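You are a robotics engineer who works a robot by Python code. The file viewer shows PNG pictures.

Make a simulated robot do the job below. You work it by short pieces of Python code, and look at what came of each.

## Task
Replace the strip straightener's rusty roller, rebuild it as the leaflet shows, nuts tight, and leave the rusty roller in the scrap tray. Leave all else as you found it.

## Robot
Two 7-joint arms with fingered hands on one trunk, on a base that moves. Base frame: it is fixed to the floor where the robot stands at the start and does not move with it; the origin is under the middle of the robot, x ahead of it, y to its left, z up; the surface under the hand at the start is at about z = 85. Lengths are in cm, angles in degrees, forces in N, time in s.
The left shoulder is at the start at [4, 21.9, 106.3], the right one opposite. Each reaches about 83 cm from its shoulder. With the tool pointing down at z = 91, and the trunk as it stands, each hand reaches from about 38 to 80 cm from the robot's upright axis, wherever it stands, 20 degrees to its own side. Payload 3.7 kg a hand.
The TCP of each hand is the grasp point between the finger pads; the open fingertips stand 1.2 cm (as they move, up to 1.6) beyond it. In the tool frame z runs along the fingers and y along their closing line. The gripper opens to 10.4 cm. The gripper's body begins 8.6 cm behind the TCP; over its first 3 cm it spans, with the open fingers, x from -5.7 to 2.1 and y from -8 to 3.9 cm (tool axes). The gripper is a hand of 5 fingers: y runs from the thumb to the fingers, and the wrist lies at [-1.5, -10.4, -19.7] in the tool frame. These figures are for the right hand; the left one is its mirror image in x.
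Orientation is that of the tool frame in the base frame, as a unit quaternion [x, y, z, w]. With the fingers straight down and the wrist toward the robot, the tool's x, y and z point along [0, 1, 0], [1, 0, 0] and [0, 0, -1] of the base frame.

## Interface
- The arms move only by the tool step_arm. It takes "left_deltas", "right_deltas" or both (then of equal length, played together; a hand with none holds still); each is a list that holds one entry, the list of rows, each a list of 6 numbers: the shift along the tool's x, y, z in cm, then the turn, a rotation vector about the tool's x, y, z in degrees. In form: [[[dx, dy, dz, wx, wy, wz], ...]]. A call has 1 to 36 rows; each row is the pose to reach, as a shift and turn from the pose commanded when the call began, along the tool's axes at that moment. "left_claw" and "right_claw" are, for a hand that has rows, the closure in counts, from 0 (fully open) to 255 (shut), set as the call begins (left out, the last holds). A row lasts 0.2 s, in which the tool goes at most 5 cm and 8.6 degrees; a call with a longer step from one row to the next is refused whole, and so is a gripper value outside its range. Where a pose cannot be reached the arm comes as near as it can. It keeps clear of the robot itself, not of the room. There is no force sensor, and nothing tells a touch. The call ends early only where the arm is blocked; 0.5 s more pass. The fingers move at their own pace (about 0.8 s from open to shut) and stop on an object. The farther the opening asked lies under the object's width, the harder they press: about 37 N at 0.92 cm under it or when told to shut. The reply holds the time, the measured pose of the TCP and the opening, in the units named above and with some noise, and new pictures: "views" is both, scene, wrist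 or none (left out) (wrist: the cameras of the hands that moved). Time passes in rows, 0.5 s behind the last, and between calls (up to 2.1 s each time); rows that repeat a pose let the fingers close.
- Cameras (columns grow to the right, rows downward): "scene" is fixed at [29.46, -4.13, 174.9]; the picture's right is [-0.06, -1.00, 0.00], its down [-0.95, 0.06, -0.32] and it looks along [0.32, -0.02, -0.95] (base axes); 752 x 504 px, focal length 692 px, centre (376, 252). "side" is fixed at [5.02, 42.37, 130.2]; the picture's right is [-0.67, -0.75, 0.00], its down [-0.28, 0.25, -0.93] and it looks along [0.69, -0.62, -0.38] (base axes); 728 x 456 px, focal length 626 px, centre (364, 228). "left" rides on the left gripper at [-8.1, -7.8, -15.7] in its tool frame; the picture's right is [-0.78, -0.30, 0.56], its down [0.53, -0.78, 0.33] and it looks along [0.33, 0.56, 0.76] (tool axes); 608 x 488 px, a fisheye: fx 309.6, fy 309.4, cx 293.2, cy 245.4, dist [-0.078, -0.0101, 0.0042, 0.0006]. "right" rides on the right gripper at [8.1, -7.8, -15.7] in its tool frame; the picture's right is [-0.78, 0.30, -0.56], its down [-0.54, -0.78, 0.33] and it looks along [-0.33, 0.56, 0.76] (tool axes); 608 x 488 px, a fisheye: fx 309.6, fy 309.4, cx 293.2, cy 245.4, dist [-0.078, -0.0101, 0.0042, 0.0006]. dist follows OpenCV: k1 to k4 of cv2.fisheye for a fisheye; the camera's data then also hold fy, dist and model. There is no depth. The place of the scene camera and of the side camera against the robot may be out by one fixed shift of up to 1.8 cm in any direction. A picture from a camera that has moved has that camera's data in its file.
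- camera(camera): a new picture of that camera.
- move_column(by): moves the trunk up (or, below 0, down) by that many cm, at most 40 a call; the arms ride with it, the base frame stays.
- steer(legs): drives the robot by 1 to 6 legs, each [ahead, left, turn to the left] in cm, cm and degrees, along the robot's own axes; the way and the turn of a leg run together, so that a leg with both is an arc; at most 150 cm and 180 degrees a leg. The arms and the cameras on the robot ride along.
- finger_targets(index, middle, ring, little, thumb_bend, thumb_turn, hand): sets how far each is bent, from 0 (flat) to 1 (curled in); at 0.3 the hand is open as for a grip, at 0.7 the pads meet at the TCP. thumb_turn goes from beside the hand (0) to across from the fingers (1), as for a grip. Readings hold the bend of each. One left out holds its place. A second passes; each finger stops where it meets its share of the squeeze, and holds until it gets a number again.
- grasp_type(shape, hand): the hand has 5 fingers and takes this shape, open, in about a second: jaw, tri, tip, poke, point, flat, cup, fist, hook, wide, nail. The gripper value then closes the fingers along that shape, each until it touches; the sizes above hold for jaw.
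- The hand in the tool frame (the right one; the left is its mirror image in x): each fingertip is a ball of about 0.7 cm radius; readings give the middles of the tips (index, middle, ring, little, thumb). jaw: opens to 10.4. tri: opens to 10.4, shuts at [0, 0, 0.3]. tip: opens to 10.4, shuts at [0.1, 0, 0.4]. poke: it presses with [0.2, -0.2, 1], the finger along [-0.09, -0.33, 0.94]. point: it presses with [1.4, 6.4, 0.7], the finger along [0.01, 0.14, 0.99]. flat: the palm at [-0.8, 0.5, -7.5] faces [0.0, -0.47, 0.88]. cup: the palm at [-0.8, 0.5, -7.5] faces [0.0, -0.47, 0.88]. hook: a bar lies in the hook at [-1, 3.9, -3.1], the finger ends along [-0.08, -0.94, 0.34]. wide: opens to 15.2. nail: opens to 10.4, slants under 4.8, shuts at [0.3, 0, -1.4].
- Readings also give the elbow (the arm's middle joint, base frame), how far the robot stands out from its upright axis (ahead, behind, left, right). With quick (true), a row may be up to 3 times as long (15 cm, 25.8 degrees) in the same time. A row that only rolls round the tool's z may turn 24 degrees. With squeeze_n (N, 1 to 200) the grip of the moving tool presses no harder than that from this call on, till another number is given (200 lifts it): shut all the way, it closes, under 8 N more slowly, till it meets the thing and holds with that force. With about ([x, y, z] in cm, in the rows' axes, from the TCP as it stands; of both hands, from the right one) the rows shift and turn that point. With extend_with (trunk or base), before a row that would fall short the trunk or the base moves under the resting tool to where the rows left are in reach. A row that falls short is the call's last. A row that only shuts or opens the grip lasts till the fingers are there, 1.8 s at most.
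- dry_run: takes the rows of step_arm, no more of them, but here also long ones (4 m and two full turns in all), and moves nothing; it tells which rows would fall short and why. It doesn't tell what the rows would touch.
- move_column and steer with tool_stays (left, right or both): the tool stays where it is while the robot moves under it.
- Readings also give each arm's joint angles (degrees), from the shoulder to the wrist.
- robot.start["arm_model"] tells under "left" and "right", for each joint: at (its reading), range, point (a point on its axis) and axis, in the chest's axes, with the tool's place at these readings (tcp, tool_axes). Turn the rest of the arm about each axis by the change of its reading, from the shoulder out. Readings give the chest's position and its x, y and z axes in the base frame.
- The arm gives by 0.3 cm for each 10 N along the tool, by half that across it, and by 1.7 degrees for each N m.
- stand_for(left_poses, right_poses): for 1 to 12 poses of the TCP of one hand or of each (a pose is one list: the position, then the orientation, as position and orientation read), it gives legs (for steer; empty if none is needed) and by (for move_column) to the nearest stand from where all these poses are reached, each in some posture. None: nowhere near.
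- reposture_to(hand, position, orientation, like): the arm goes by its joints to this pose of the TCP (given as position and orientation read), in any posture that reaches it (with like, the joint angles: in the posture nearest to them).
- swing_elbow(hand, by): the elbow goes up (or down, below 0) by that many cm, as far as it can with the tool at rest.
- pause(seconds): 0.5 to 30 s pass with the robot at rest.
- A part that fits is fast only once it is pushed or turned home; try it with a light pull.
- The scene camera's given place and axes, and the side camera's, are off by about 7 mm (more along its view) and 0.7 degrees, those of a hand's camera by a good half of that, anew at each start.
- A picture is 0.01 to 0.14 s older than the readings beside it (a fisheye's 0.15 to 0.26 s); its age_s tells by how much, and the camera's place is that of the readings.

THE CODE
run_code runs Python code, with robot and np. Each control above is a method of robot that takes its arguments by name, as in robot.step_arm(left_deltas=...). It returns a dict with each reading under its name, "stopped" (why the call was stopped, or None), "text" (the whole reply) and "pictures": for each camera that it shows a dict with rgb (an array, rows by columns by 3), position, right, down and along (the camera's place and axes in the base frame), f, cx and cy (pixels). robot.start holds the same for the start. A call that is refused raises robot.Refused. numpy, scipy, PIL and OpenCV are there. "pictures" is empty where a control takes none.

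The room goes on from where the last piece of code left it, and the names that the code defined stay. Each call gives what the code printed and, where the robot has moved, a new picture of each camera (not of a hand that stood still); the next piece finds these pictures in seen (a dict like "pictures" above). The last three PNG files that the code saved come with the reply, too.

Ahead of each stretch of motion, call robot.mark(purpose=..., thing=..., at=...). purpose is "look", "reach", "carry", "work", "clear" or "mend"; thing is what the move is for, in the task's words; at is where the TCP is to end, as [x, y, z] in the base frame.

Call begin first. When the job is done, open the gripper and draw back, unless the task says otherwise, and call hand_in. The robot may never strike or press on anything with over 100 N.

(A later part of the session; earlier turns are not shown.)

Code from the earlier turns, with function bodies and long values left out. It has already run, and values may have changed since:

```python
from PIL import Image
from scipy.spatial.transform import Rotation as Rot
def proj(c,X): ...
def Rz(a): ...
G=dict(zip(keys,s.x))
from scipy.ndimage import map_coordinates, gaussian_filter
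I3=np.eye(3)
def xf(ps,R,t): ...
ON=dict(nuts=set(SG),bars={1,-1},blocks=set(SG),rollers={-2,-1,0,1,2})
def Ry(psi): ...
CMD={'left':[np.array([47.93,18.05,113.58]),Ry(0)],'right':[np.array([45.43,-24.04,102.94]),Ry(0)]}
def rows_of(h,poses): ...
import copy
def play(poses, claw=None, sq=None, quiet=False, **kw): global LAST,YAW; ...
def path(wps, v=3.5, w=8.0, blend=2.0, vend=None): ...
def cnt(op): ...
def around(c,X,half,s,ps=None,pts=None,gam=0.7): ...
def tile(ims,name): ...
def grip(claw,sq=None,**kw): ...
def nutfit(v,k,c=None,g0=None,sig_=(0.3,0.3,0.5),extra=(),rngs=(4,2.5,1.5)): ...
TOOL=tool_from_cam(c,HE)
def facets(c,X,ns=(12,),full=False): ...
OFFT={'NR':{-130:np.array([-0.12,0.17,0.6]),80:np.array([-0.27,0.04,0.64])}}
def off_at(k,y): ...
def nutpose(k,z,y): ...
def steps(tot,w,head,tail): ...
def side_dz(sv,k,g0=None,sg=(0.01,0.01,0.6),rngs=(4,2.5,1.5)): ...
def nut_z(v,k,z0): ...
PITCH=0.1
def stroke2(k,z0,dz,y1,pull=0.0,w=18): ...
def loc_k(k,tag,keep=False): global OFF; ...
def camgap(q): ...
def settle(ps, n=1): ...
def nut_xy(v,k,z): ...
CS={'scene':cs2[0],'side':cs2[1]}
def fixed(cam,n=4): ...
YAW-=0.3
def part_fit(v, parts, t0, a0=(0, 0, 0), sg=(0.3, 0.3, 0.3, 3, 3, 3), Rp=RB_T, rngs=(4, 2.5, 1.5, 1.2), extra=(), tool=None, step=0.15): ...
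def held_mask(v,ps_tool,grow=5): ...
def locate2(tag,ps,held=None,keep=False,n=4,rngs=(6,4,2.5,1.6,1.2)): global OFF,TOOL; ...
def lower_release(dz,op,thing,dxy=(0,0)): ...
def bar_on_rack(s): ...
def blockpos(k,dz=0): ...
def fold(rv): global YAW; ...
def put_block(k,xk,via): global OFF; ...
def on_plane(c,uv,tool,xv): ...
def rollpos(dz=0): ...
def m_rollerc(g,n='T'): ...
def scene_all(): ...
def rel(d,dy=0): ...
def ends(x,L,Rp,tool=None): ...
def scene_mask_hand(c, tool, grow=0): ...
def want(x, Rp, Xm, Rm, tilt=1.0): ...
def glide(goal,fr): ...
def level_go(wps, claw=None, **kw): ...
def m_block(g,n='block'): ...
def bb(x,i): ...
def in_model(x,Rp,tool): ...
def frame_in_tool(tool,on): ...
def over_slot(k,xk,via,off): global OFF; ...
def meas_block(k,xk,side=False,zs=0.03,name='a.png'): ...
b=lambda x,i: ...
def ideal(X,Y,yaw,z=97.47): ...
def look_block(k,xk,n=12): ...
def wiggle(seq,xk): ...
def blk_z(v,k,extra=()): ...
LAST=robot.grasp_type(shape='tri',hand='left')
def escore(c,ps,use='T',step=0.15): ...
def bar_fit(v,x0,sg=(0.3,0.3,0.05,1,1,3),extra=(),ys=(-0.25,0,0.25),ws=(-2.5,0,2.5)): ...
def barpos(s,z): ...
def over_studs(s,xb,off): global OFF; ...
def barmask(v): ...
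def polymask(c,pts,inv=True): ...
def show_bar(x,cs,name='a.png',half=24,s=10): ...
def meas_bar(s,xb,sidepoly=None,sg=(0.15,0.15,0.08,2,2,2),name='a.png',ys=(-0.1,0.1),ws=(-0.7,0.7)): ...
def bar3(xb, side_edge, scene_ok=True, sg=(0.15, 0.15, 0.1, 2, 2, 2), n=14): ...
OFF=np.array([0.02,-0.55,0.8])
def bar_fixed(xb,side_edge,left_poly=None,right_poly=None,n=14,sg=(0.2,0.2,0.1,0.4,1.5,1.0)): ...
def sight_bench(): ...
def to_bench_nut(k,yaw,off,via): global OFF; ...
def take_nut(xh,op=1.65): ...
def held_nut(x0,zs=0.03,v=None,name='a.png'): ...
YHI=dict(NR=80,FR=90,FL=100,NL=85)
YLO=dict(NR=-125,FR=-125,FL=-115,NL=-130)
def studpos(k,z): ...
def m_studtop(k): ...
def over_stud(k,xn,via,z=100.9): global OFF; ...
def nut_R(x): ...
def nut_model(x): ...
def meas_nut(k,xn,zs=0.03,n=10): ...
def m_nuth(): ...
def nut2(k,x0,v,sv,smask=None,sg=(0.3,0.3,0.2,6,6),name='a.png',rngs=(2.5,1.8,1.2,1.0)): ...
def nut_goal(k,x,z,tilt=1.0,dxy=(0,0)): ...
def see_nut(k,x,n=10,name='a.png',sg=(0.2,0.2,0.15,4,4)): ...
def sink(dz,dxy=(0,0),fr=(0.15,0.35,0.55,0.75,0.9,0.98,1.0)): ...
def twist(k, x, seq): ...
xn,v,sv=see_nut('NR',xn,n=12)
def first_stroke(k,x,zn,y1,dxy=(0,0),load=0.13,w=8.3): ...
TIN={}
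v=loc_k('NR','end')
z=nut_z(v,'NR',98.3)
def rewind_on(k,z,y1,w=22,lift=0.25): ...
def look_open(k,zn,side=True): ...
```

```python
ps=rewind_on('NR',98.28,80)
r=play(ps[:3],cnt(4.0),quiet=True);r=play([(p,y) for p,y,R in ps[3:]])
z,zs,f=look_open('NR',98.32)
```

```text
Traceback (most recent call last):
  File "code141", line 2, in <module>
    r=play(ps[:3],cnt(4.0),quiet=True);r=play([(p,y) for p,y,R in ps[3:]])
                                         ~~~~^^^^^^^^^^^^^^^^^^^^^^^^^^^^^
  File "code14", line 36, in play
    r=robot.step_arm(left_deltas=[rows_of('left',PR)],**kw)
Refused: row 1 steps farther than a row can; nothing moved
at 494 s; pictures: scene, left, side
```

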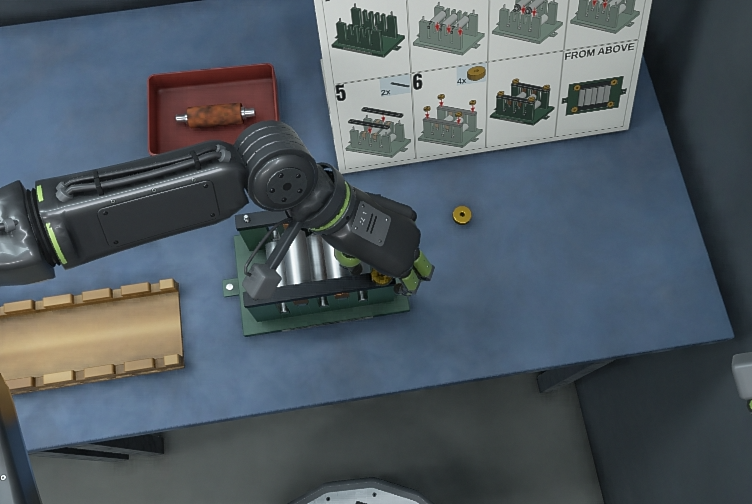

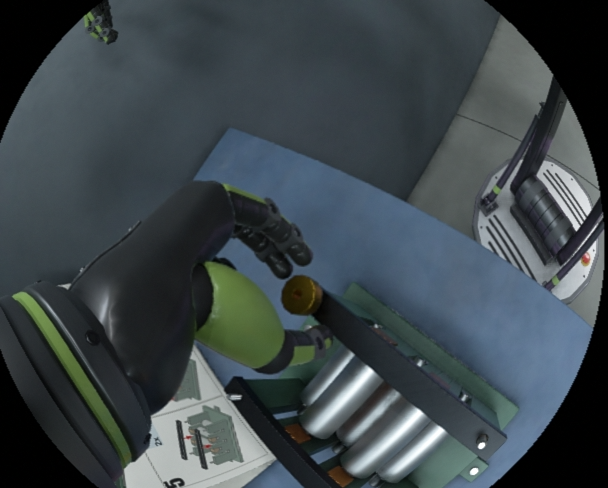

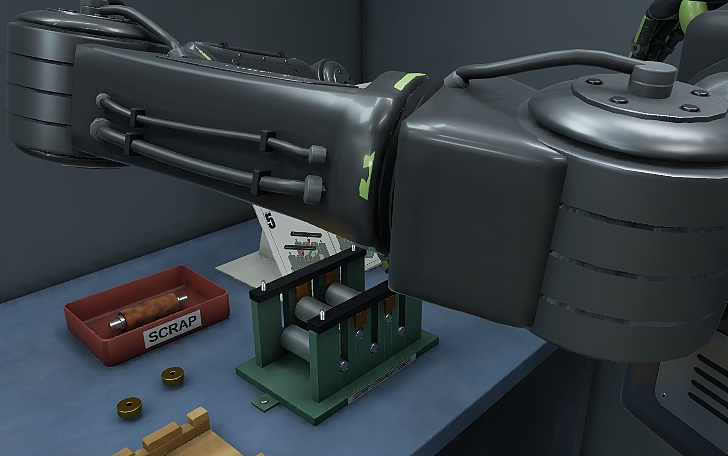

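```python
rows=rows_of('left',[(p,Ry(y)) for p,y,R in ps[3:]]);print(np.round(rows,3));print(YAW,Rot.from_matrix(Ry(YAW).T@CMD['left'][1]).as_rotvec(degrees=True))
print(np.round(np.linalg.norm(np.diff(np.vstack([np.zeros(3),np.array(rows)[:,:3]]),axis=0),axis=1),3))
```

```text
[[ 1.80000e-02  8.00000e-02 -2.25000e-01  0.00000e+00  0.00000e+00
  -1.50000e+01]
 [-1.20000e-02  1.47000e-01 -2.38000e-01  0.00000e+00  0.00000e+00
  -3.44810e+01]
 [-3.00000e-02  2.29000e-01 -2.33000e-01  0.00000e+00  0.00000e+00
  -5.39630e+01]
 [-1.60000e-02  3.09000e-01 -2.28000e-01  0.00000e+00  0.00000e+00
  -7.34440e+01]
 [ 2.80000e-02  3.76000e-01 -2.23000e-01 -0.00000e+00 -0.00000e+00
  -9.29250e+01]
 [ 9.70000e-02  4.22000e-01 -2.19000e-01 -0.00000e+00 -0.00000e+00
  -1.12406e+02]
 [ 1.80000e-01  4.39000e-01 -2.14000e-01 -0.00000e+00 -0.00000e+00
  -1.31888e+02]
 [ 2.69000e-01  4.24000e-01 -2.09000e-01 -0.00000e+00 -0.00000e+00
  -1.51369e+02]
 [ 3.52000e-01  3.77000e-01 -1.39000e-01 -0.00000e+00 -0.00000e+00
  -1.70850e+02]
 [ 3.98000e-01  3.29000e-01 -1.10000e-02  0.00000e+00  0.00000e+00
   1.76150e+02]
 [ 4.14000e-01  3.08000e-01  3.90000e-02  0.00000e+00  0.00000e+00
   1.71150e+02]
 [ 4.17000e-01  3.04000e-01  4.90000e-02  0.00000e+00  0.00000e+00
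   1.70150e+02]
 [ 4.17000e-01  3.03000e-01  5.00000e-02  0.00000e+00  0.00000e+00
   1.70050e+02]]
-109.94999999999999 [0. 0. 0.]
[0.24  0.074 0.084 0.081 0.081 0.082 0.086 0.09  0.118 0.144 0.057 0.011
 0.001]
at 494 s; pictures: none, as the robot has not moved
```

```python
def rewind_on(k,z,y1,w=22,lift=0.2):
    y0=YAW;e0=CMD['left'][0]-nutpose(k,z,y0)[0];ss=steps(abs(y1-y0),w,(0.05,4,8.4),(13,5,1,0.1));out=[]
    for i,s in enumerate(ss):
        l=lift*min(1,i/2,np.sin(np.pi*s)*2 if s>0.5 else 1);y=y0+(y1-y0)*s
        out.append((nutpose(k,z+l,y)[0]+e0*max(0,1-i/2),y))
    return out
r=play(rewind_on('NR',98.28,80)[1:])
z,zs,f=look_open('NR',98.32)
```

```text
t 496.9 stop None pos [52.0, -6.5, 97.78] err [-0.1  -0.08  0.12] rot [ 0.46 -0.04 -0.21] yaw 80.0 open 3.99
open tool [52.   -6.51 98.22] OFF [-0.1  -0.1   0.56] rot [ 1.38  0.16 -0.11] -read [-0.   -0.01  0.44] sd 0.036
  open: z hand 98.13 side 98.281 e [ 0.1  -0.15] facet (12, 0.0128, 26.4) elbow [45.23, 11.42, 126.62]
at 497 s; pictures: scene, left, side, a.png
```

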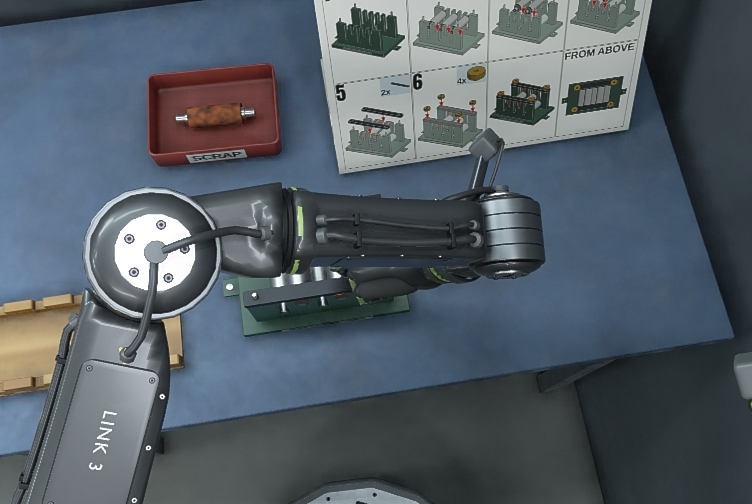

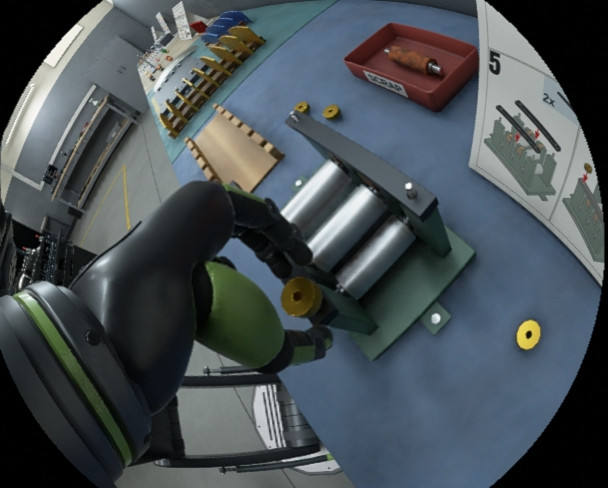

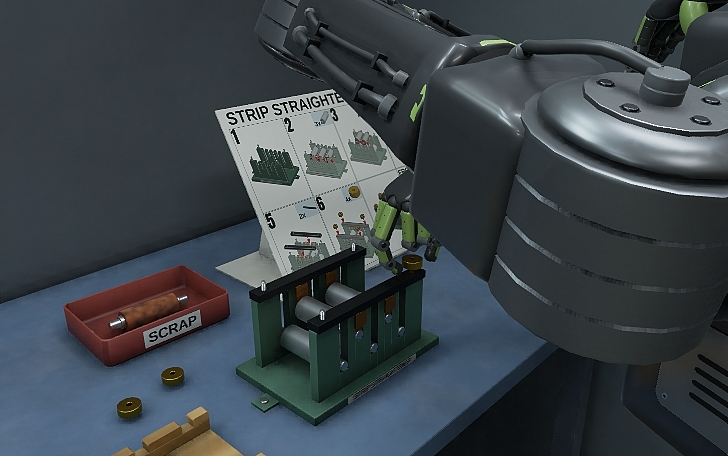

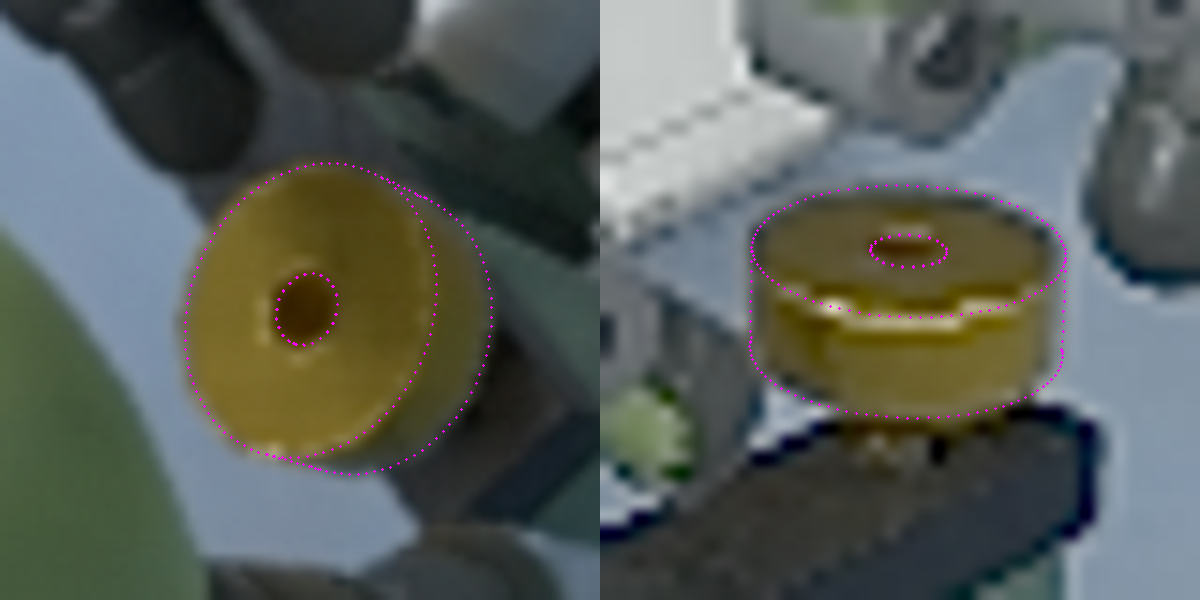

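```python
ZS={'NR':[(TIN['NR'],zs,z,f[2])]}
def lag():
    R=Rot.from_quat(LAST['left_orientation']).as_matrix();return Rot.from_matrix(R@CMD['left'][1].T).as_rotvec(degrees=True)[2]
def stroke_on(k,zn,y1,op=1.65,w=18,load=0.05):
    if op: play([(CMD['left'][0],YAW)],cnt(op),quiet=True)
    d=YAW-y1;y0=YAW;e0=CMD['left'][0]-nutpose(k,zn-0.03-load,y0)[0]
    ps=stroke2(k,zn-0.03-load,-PITCH*d/360,y1,w=w) if d>45 else [nutpose(k,zn-0.03-load-PITCH*d*s/360,y0-d*s) for s in steps(d,8,(3,),(3,0.4))]
    r=play([(p+e0*max(0,1-(i+1)/2),y) for i,(p,y) in enumerate(ps)],quiet=True);TIN[k]+=d
    print(' turned',round(TIN[k]),'lag',round(lag(),2),'err',(np.array(r['left_position'])-CMD['left'][0]).round(2),'open',r['left_opening'],[r['left_fingertips'][i] for i in(0,1,4)])
    return zn-PITCH*d/360
def back_on(k,zn,side=True):
    play(rewind_on(k,zn-0.03,YHI[k]),cnt(4.0),quiet=True);z,zs,f=look_open(k,zn,side);ZS[k].append((TIN[k],zs,z,f[2]))
    a,b=ZS[k][-2:];print('  facet step error',round((b[3]-a[3]+(b[0]-a[0])+15)%30-15,1));return z,zs
zn=98.28
for i in range(3):
    zn=stroke_on('NR',zn,YLO['NR'],load=0.08 if i==0 else 0.03);z,zs=back_on('NR',zn);print('  expected',round(zn,3))
    if zs>zn+0.09: break
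```

```text
turned 385 lag 0.2 err [-0.18  0.24  0.13] open 2.03 [[-0.9, 1.51, 0.29], [0.78, 1.92, 0.47], [0.02, -1.49, 0.25]]
open tool [52.02 -6.45 98.14] OFF [-0.08 -0.03  0.54] rot [ 1.29 -0.06 -0.16] -read [ 0.17 -0.2   0.56] sd 0.037
  open: z hand 98.059 side 98.226 e [ 0.11 -0.17] facet (12, 0.0086, 0.1) elbow [45.5, 11.51, 126.51]
  facet step error -1.3
  expected 98.223
 turned 590 lag -0.17 err [-0.12  0.22 -0.13] open 1.91 [[-0.87, 1.51, 0.4], [0.88, 1.82, 0.43], [-0.03, -1.65, 0.13]]
open tool [51.94 -6.48 98.09] OFF [-0.16 -0.01  0.52] rot [ 1.22 -0.1  -0.01] -read [-0.06 -0.11  0.45] sd 0.037
  open: z hand 97.973 side 98.161 e [ 0.08 -0.12] facet (12, 0.0069, 0.6) elbow [44.94, 11.28, 127.32]
  facet step error -4.5
  expected 98.166
 turned 795 lag -0.38 err [-0.3   0.22  0.07] open 1.92 [[-0.89, 1.39, 0.31], [0.91, 1.73, 0.35], [0.03, -1.61, 0.25]]
open tool [51.99 -6.52 98.1 ] OFF [-0.13 -0.04  0.56] rot [1.21 0.08 0.06] -read [-0.03 -0.01  0.54] sd 0.037
  open: z hand 97.923 side 98.105 e [ 0.08 -0.1 ] facet (12, 0.0051, 27.0) elbow [45.19, 11.05, 127.11]
  facet step error -8.6
  expected 98.109
at 525 s; pictures: scene, side, a.png
```

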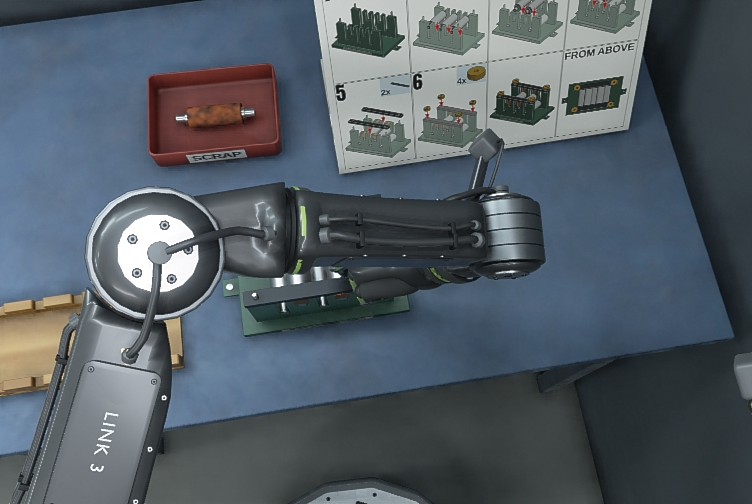

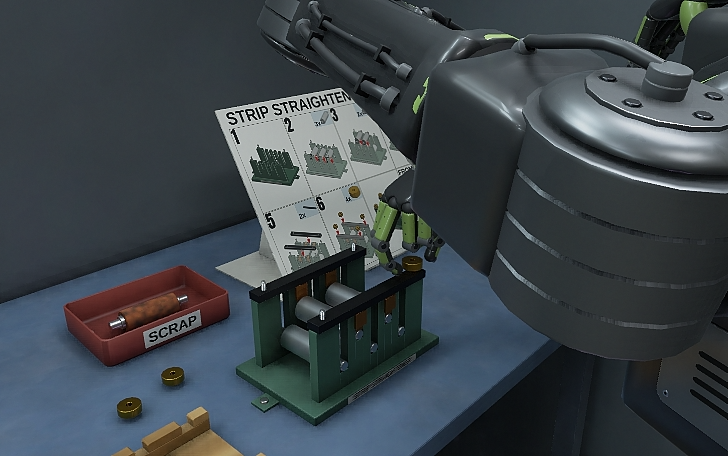

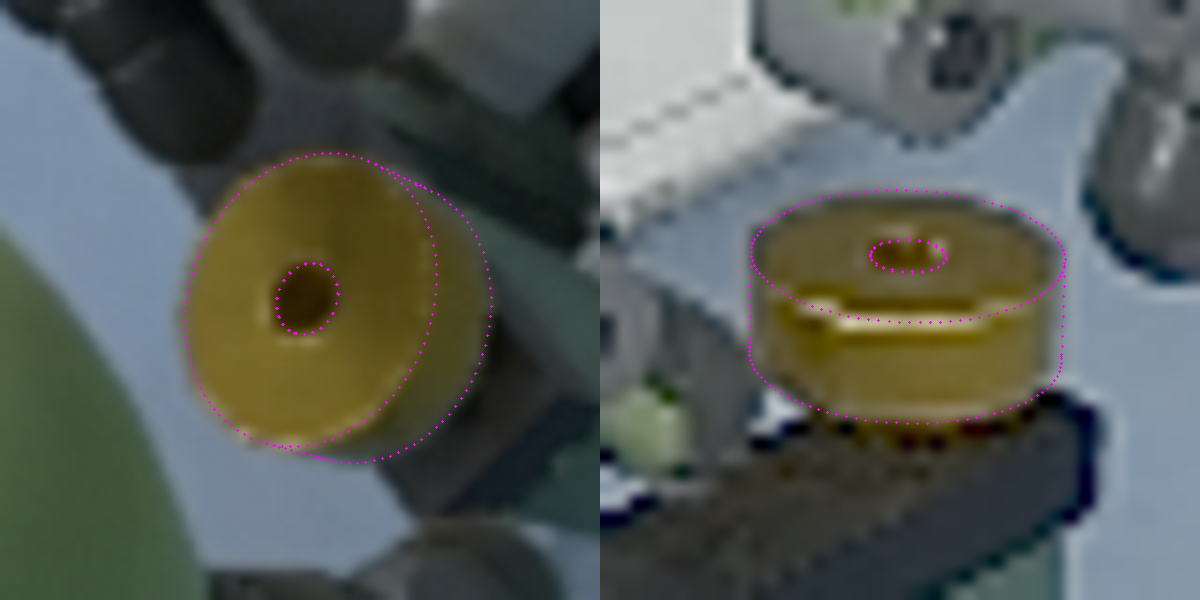

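```python
for i in range(3):
    zn=stroke_on('NR',zn,YLO['NR'],load=0.03);z,zs=back_on('NR',zn);print('  expected',round(zn,3))
    if zs>zn+0.03: break
```

```text
turned 1000 lag 0.09 err [-0.39  0.28  0.02] open 2.14 [[-0.83, 1.38, 0.3], [0.94, 1.78, 0.34], [0.04, -1.51, 0.15]]
open tool [51.96 -6.43 98.06] OFF [-0.15  0.03  0.59] rot [ 1.33 -0.15 -0.26] -read [-0.04 -0.14  0.57] sd 0.036
  open: z hand 97.885 side 98.044 e [ 0.09 -0.11] facet (12, 0.0104, 27.7) elbow [45.15, 11.43, 126.89]
  facet step error -4.3
  expected 98.052
 turned 1205 lag 0.09 err [-0.13  0.07  0.12] open 2.11 [[-0.85, 1.57, 0.23], [0.88, 1.84, 0.29], [0.07, -1.59, 0.16]]
open tool [51.96 -6.47 97.94] OFF [-0.17  0.03  0.54] rot [ 0.9   0.04 -0.16] -read [-0.07  0.04  0.56] sd 0.038
  open: z hand 97.949 side 97.987 e [ 0.04 -0.03] facet (12, 0.0055, 3.5) elbow [45.31, 11.23, 127.08]
  facet step error 0.8
  expected 97.995
 turned 1410 lag -0.02 err [-0.18  0.26  0.22] open 1.98 [[-0.85, 1.5, 0.34], [0.87, 2.0, 0.37], [0.0, -1.36, 0.2]]
open tool [51.98 -6.38 97.88] OFF [-0.14  0.08  0.52] rot [ 0.98 -0.1   0.12] -read [ 0.07 -0.09  0.52] sd 0.036
  open: z hand 97.798 side 97.929 e [ 0.06 -0.11] facet (12, 0.0143, 18.2) elbow [45.43, 11.78, 126.2]
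  facet step error 9.7
  expected 97.938
at 553 s; pictures: scene, left, side, a.png
```

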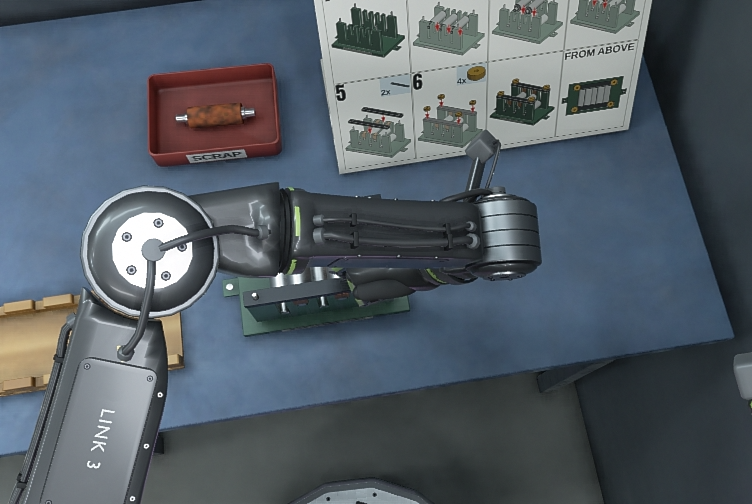

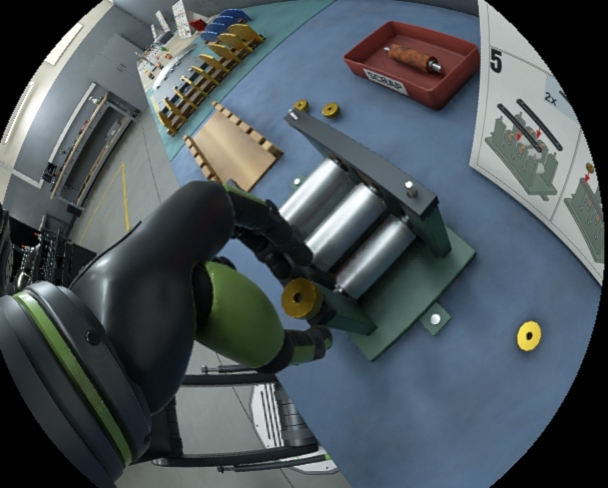

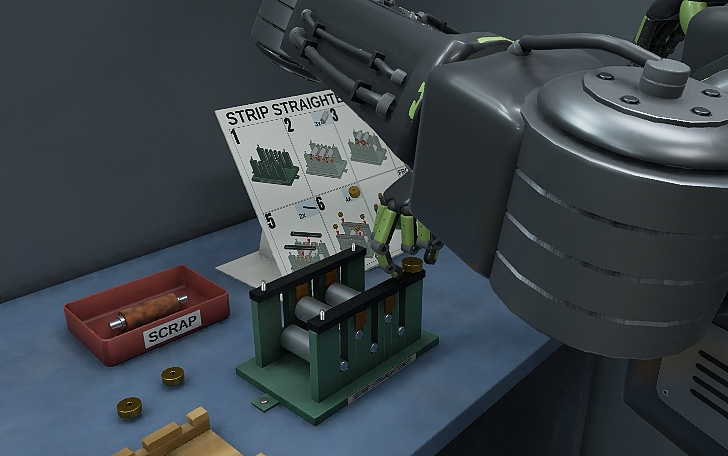

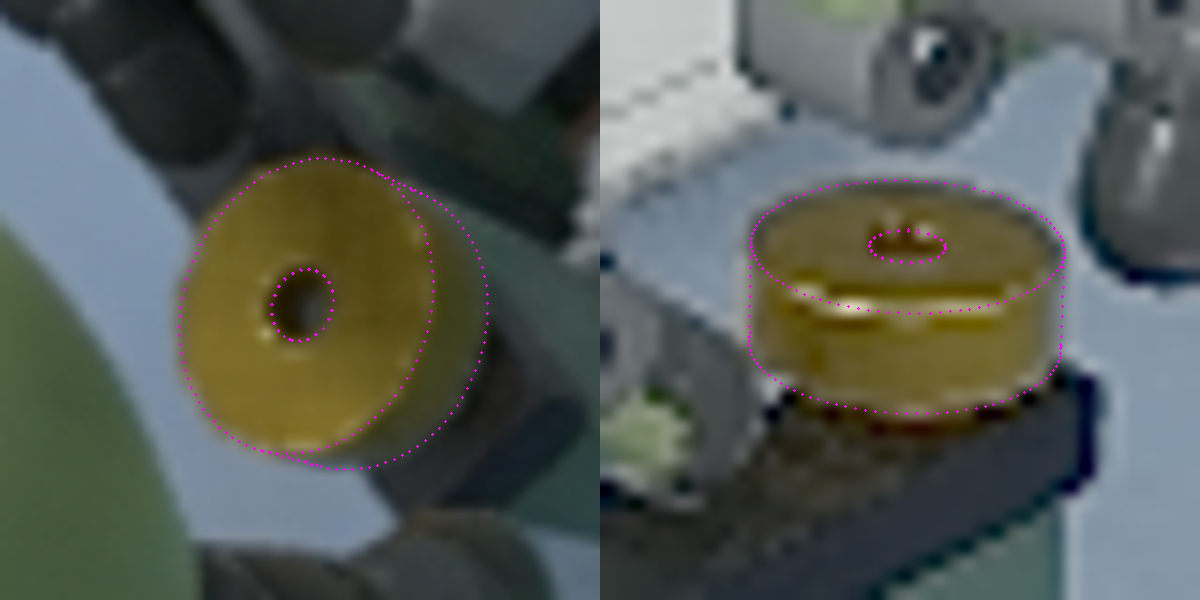

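```python
def held_phase(k,zn,name='a.png'):
    v=loc_k(k,'held');e=nut_xy(v,k,zn);f=facets(v['fit'],e)[0];print('  held: facet',f,'rel. to hand',round((f[2]-YAW)%30,1),'nut in tool',((e-TOOL[0])@TOOL[1]).round(2))
    return around(v['fit'],e,30,8,gam=0.55)
zn=97.93
r=grip(cnt(1.4));ims=[held_phase('NR',zn)]
for y1 in(20,-25):
    zn=max(97.9,stroke_on('NR',zn,y1,op=None,w=12,load=0.0));ims.append(held_phase('NR',zn))
tile(ims,'a.png')
```

```text
t 554.3 stop None pos [52.16, -6.41, 97.45] err [0.04 0.05 0.1 ] rot [ 0.21 -0.25  0.02] yaw 80.0 open 1.73
   tips [[-0.95, 1.34, 0.33], [1.0, 1.7, 0.26], [-0.11, -1.54, 0.19]]
held tool [52.08 -6.45 97.89] OFF [-0.04  0.01  0.54] rot [ 0.88 -0.13  0.05] -read [-0.08 -0.04  0.44] sd 0.037
  held: facet (12, 0.02, 18.3) rel. to hand 28.3 nut in tool [ 0.32  0.22 -0.03]
 turned 1470 lag 0.36 err [-0.09 -0.06  0.07] open 1.69 [[-0.88, 1.34, 0.39], [0.93, 1.72, 0.44], [-0.11, -1.58, 0.32]]
held tool [51.77 -6.44 97.99] OFF [-0.06  0.08  0.66] rot [ 0.09 -0.12  0.24] -read [0.03 0.14 0.59] sd 0.057
  held: facet (12, 0.0309, 21.0) rel. to hand 1.0 nut in tool [0.32 0.17 0.08]
 turned 1515 lag 0.25 err [-0.12 -0.16 -0.05] open 1.79 [[-0.89, 1.36, 0.29], [0.9, 1.69, 0.28], [-0.17, -1.51, 0.23]]
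held tool [51.45 -6.3  97.96] OFF [-0.25  0.06  0.66] rot [-0.23 -0.24  0.63] -read [-0.13  0.22  0.7 ] sd 0.04
  held: facet (12, 0.0187, 4.3) rel. to hand 29.3 nut in tool [0.33 0.27 0.06]
at 558 s; pictures: scene, left, side, a.png
```

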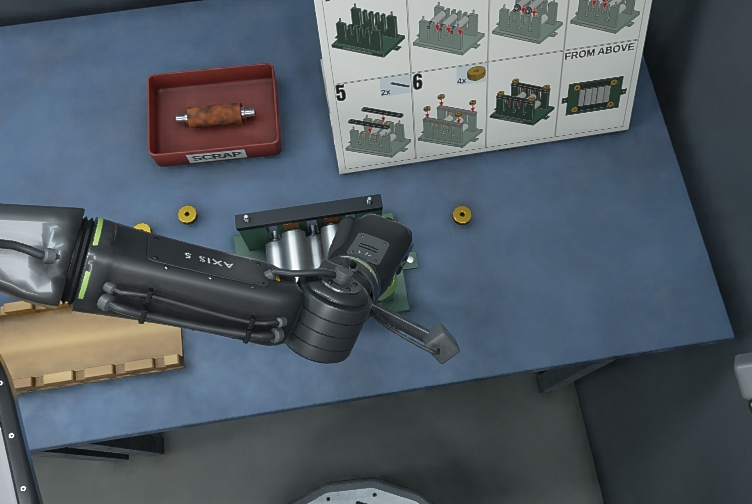

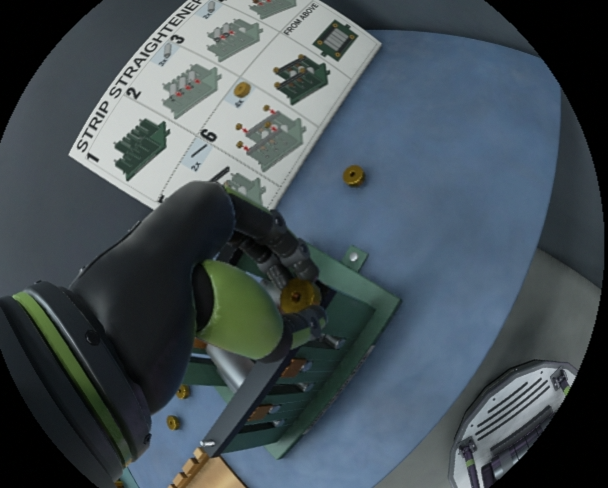

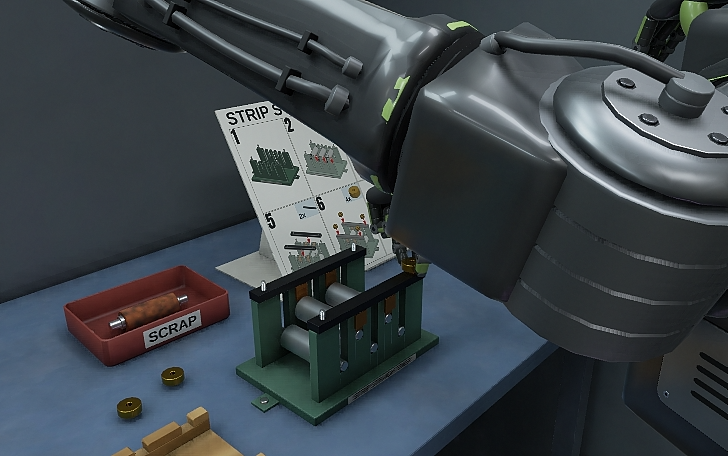

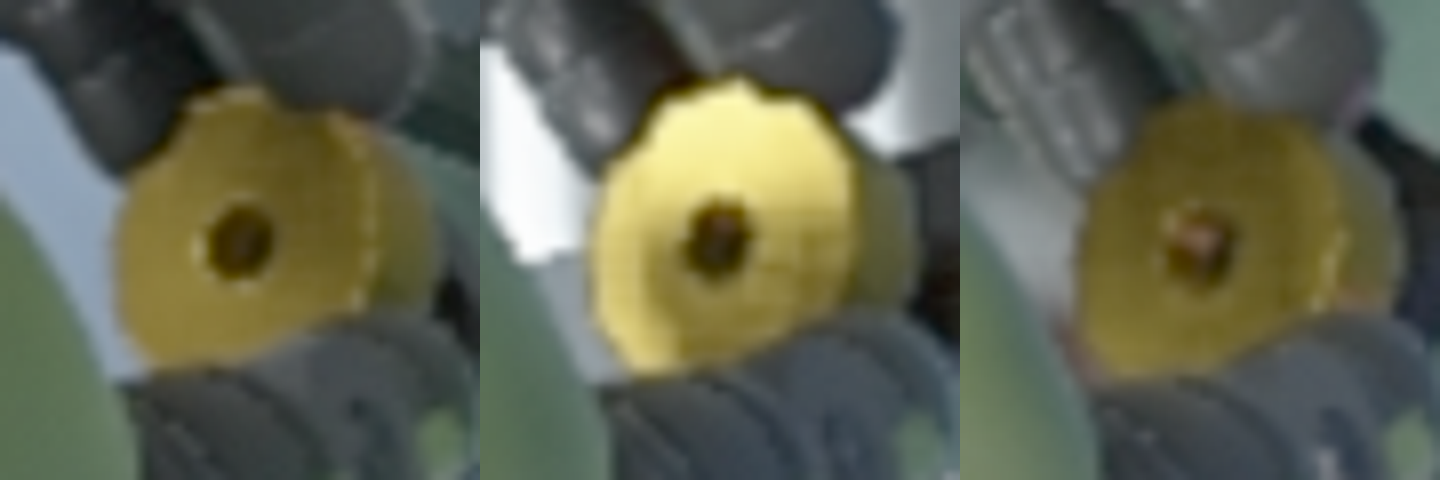

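```python
ims=[]
for y1 in(-70,-125):
    zn=max(97.88,stroke_on('NR',zn,y1,op=None,w=12,load=0.0));ims.append(held_phase('NR',zn))
tile(ims,'a.png')
```

```text
turned 1560 lag 0.28 err [0.16 0.07 0.23] open 1.77 [[-1.02, 1.74, 0.45], [0.97, 1.52, 0.3], [0.47, -1.49, 0.21]]
held tool [51.57 -5.88 97.77] OFF [-0.17  0.27  0.48] rot [ 0.23 -2.6   0.36] -read [-0.32  0.2   0.26] sd 0.049
  held: facet (12, 0.0266, 23.1) rel. to hand 3.1 nut in tool [ 0.29  0.31 -0.11]
 turned 1615 lag 0.92 err [ 0.41 -0.12  0.18] open 1.71 [[-0.81, 1.87, 0.53], [0.95, 1.29, 0.34], [-0.17, -1.51, 0.3]]
held tool [52.09 -6.12 98.02] OFF [ 0.21 -0.08  0.78] rot [-0.39  1.87  0.86] -read [-0.2   0.04  0.59] sd 0.051
  held: facet (12, 0.0238, 18.3) rel. to hand 23.3 nut in tool [-0.38  0.42  0.16]
at 562 s; pictures: scene, left, side, a.png
```

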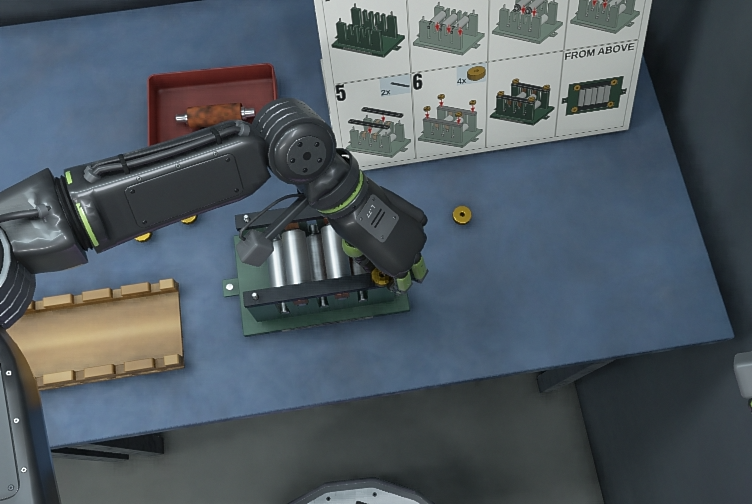

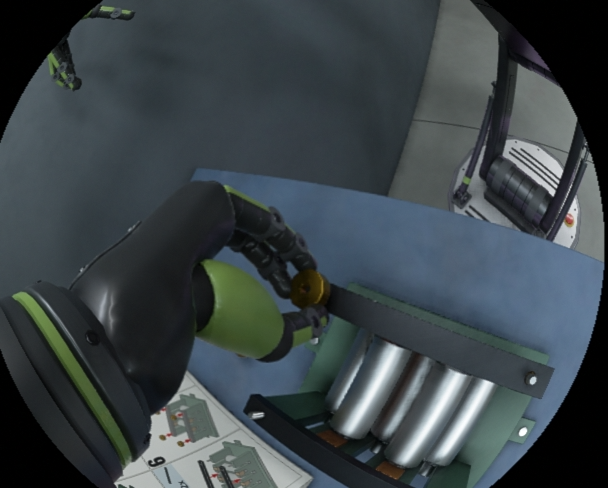

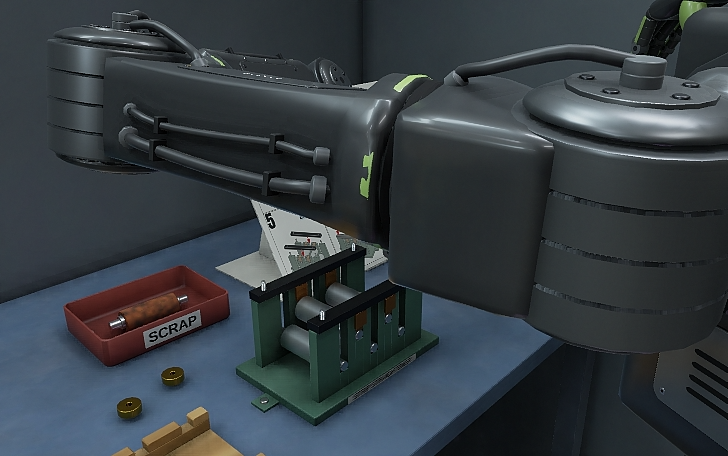

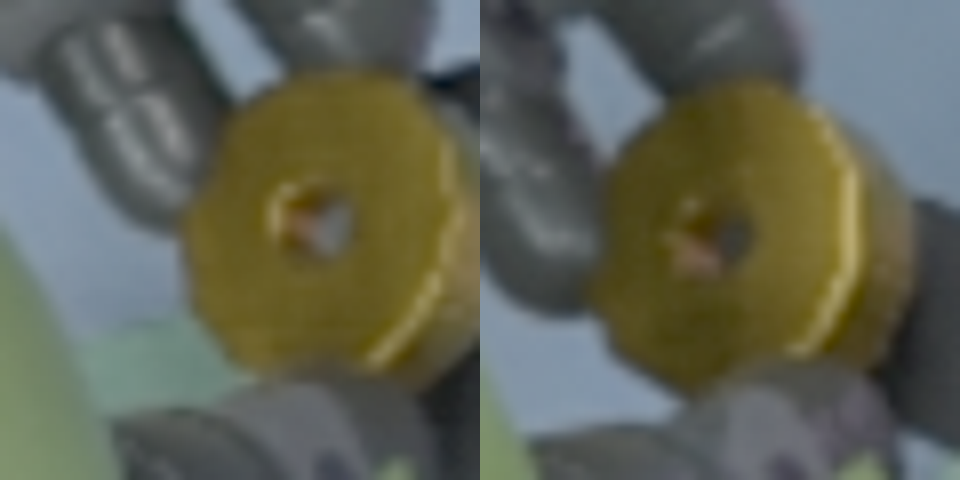

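```python
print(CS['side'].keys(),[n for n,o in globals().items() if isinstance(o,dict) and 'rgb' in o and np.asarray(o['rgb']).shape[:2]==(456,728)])
ON0=dict(ON);ON0=copy.deepcopy(ON);ON0['nuts']={'NR','FR','FL','NL'}
def side_z(rgb,k,on,z0=97.9):
    c={a:CS['side'][a] for a in('position','right','down','along','f','cx','cy')};c['rgb']=rgb
    return [round(float(nutfit(dict(on=on),k,c=dict(c),sig_=(0.01,0.01,0.6),g0=studpos(k,z0+d),rngs=(2.5,1.5,1.2))[0][2]),3) for d in(-0.03,0,0.03)]
for nm,rgb in(('CS',CS['side'].get('rgb')),('start',robot.start['pictures']['side']['rgb'])):
    if rgb is not None: print(nm,{k:side_z(rgb,k,ON0) for k in('NR','FR','FL','NL')})
if CS['side'].get('rgb') is not None: Image.fromarray(np.clip(CS['side']['rgb'],0,255).astype(np.uint8)).save('a.png')
print(ZS)
```

```text
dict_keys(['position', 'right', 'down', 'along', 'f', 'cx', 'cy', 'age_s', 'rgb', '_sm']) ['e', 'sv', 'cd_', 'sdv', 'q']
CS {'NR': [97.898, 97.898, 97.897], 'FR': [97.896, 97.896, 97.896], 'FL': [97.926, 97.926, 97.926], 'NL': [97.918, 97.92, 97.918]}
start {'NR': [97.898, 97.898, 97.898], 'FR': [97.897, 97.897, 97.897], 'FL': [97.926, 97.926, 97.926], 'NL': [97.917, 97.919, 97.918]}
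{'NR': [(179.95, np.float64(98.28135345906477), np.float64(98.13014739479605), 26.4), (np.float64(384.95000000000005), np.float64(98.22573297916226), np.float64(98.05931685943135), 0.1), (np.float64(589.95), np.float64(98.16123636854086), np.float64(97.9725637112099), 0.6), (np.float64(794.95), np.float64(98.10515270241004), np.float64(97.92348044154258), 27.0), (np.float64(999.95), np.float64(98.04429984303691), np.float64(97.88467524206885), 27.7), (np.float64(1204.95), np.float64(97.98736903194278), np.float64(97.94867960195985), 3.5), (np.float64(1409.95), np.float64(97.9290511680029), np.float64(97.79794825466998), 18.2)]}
at 562 s; pictures: a.png
```

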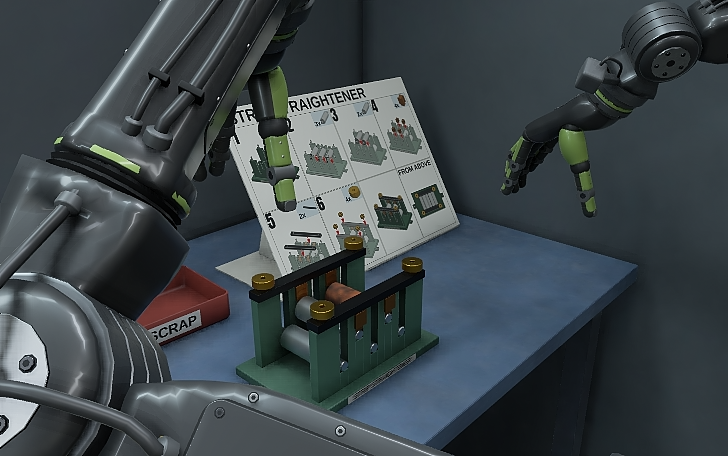

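```python
Z0=dict(NR=97.898,FR=97.896,FL=97.926,NL=97.919)
def leave_nut(k,y1,up=1.6):
    robot.mark(purpose='clear',thing='nut',at=[float(a) for a in CMD['left'][0]+[0,0,up]])
    y0=YAW;p0=CMD['left'][0].copy();d=y1-y0
    if abs(d)>30:
        ss=steps(abs(d),20,(0.05,3,8,8.4),(8.4,6,2,0.2));hs=np.r_[0,0.2,0.5,0.8];n=len(ss)
        zz=list(hs)+list(np.minimum(0.8+0.13*np.arange(1,n-7),up))
        zz+=list(np.linspace(zz[-1],up,4)[1:])+[up]
        play([(p0+[0,0,z],y0+d*s) for z,s in zip(zz,ss)],cnt(4.0))
    else: play([(p0,y0)]+settle(path([(p0+[0,0,up],y1)],v=1.0)),cnt(4.0))
    v=loc_k(k,'left');z=nut_z(v,k,97.9);e=nut_xy(v,k,97.9);sv=fixed('side',12);on=copy.deepcopy(ON);on['nuts']=set(on['nuts'])|{k}
    print('side z',side_z(sv['rgb'],k,on),'orig',Z0[k],'hand z',round(z,3),facets(v['fit'],e))
    tile([around(v['fit'],e,40,7.5,xf(m_nuth(),I3,e)),around(sv,studpos(k,97.5),20,15,gam=0.5),around(CS['side'],studpos(k,97.5),20,15,gam=0.5)],'a.png')
leave_nut('NR',15)
```

```text
t 566.5 stop None pos [51.72, -5.87, 98.81] err [-0.16  0.17 -0.04] rot [ 0.02 -0.16 -0.05] yaw 15.0 open 3.98
left tool [51.82 -5.78 99.43] OFF [-0.05  0.26  0.59] rot [-0.16 -0.03 -0.31] -read [0.1  0.09 0.62] sd 0.061
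side z [97.923, 97.927, 97.928] orig 97.898 hand z 98.068 [(12, 0.0114, 17.2)]
at 567 s; pictures: scene, left, side, a.png
```

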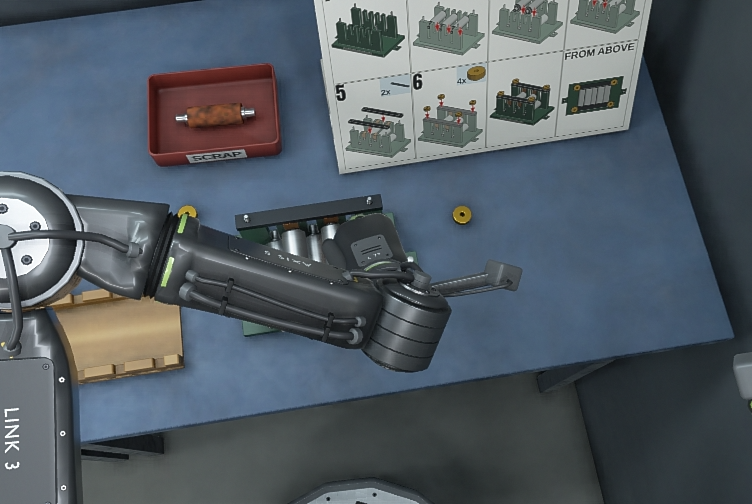

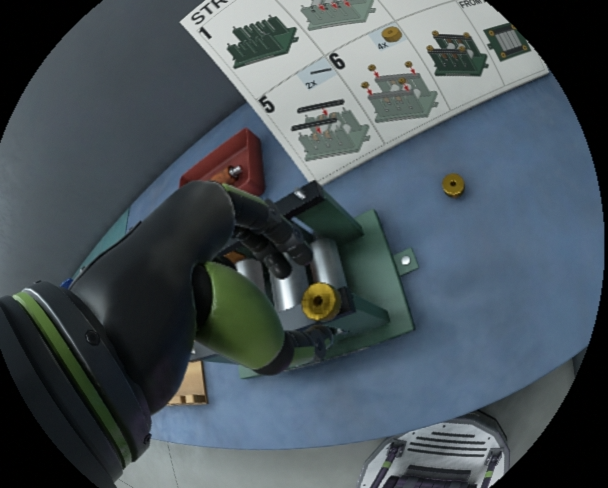

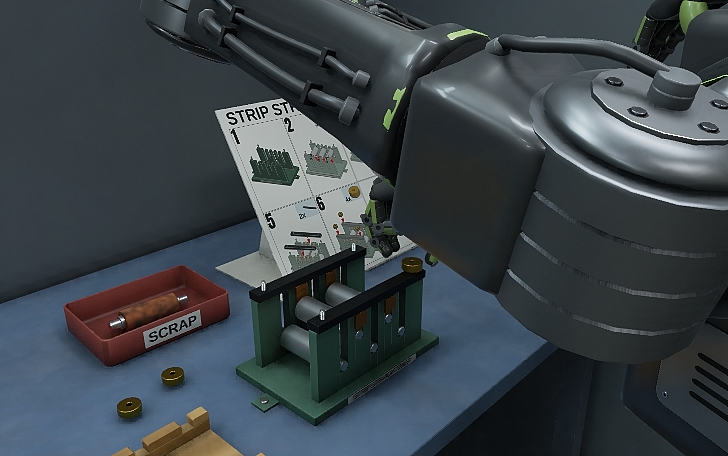

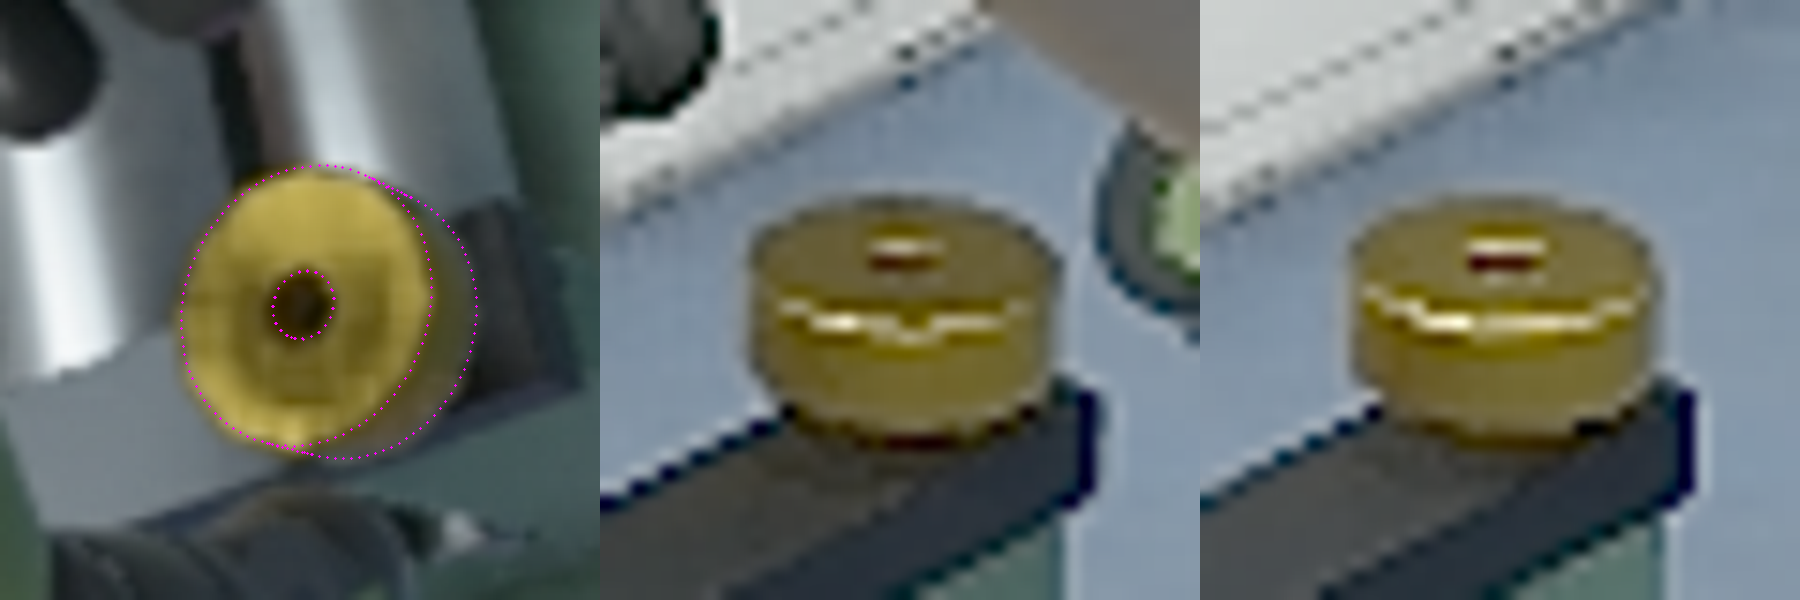

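```python
def topline(rgb,k,half=7):
    # subpixel row of the nut's upper outline, column by column (yellowness against the background)
    im=np.asarray(rgb,float);u=proj(CS['side'],studpos(k,97.9))[0];x0=int(u[0]);y0=int(u[1]);out=[]
    for x in range(x0-half,x0+half+1):
        col=im[y0-9:y0+1,x];L=col@[0.3,0.59,0.11];bg=L[:2].mean();fg=L[-2:].mean();f=np.clip((L-bg)/(fg-bg),-0.5,1.5);out.append(y0+1-f.sum())
    return np.array(out)
sv=fixed('side',24);a=topline(CS['side']['rgb'],'NR');b=topline(sv['rgb'],'NR');print(a.round(2));print(b.round(2));print((b-a).round(2),np.median(b-a))
def lk(k,A,B,mask_rows=(-8,1),half=12):
    u=proj(CS['side'],studpos(k,97.9))[0];x0=int(u[0]);y0=int(u[1]);yy,xx=np.mgrid[y0+mask_rows[0]:y0+mask_rows[1],x0-half:x0+half+1].astype(float)
    L=lambda I:gaussian_filter(np.asarray(I,float)@[0.3,0.59,0.11],0.7);a,b=L(A),L(B);res=[]
    for dy in np.arange(-0.6,0.61,0.02):
        for dx in np.arange(-0.6,0.61,0.1):
            bb=map_coordinates(b,[yy+dy,xx+dx],order=3).ravel();aa=map_coordinates(a,[yy,xx],order=3).ravel();res.append((np.corrcoef(aa,bb)[0,1],dy,dx))
    return np.round(max(res),3)
print(lk('NR',CS['side']['rgb'][230:300,380:450] if False else CS['side']['rgb'],sv['rgb'],(-8,-1),10))
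tile([around(sv,studpos('NR',97.5),16,20,gam=0.5),around(CS['side'],studpos('NR',97.5),16,20,gam=0.5)],'a.png')
```

```text
[258.99 259.03 258.65 257.49 257.05 257.   261.01 258.29 257.   258.
 258.17 258.91 259.02 258.46 259.2 ]
[259.36 259.37 258.2  257.82 257.34 257.61 257.38 258.   257.4  257.6
 258.18 257.98 258.79 258.67 258.94]
[ 0.38  0.34 -0.45  0.33  0.29  0.61 -3.64 -0.29  0.4  -0.4   0.01 -0.93
 -0.23  0.2  -0.26] 0.005447158485367254
[ 0.984 -0.02  -0.   ]
at 567 s; pictures: a.png
```

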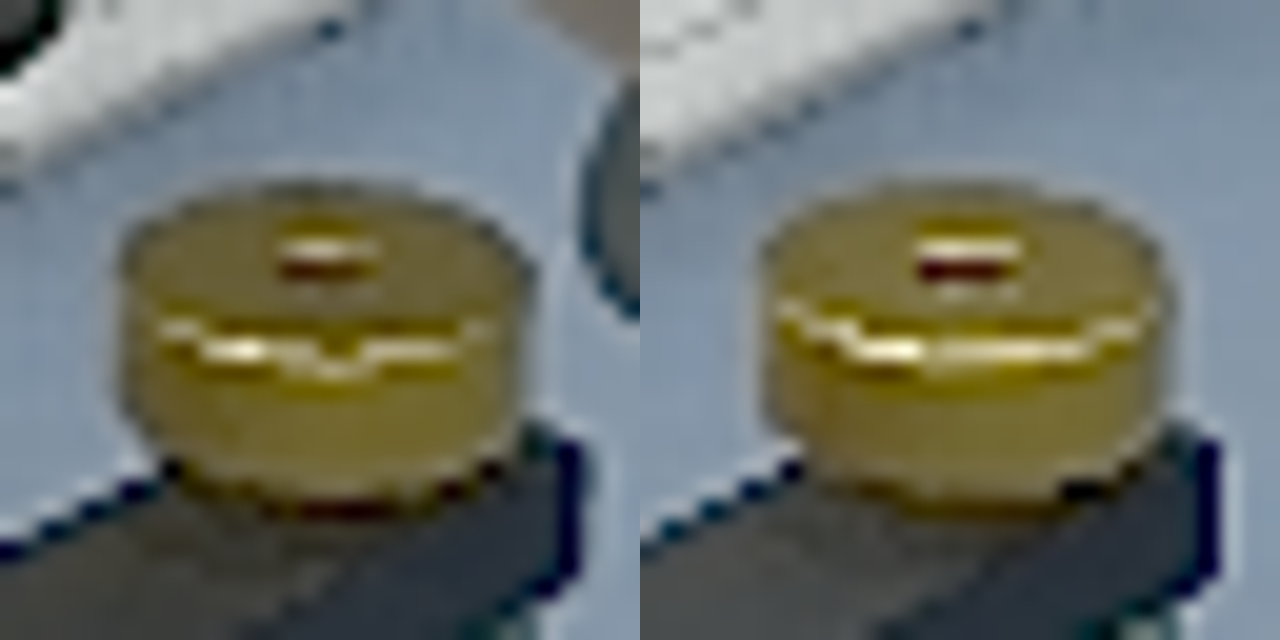

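```python
ON['nuts']=set(ON['nuts'])|{'NR'}
xh=to_bench_nut('FR',25,[-0.25,0.3,0.62],[(np.array([58,-14,99.5]),22)])
```

```text
t 568.9 stop None pos [62.95, -18.11, 88.25] err [-0.01  0.07 -0.05] rot [ 0.23 -0.28 -0.09] yaw 25.0 open 3.98
[43.85, 5.8, 116.24]
nut in tool [ 0.15  0.17  1.89  0.29 -0.06] free z [0.24 0.26 2.11 0.05 0.12] 2.16
at 569 s; pictures: scene, left, side, a.png
```

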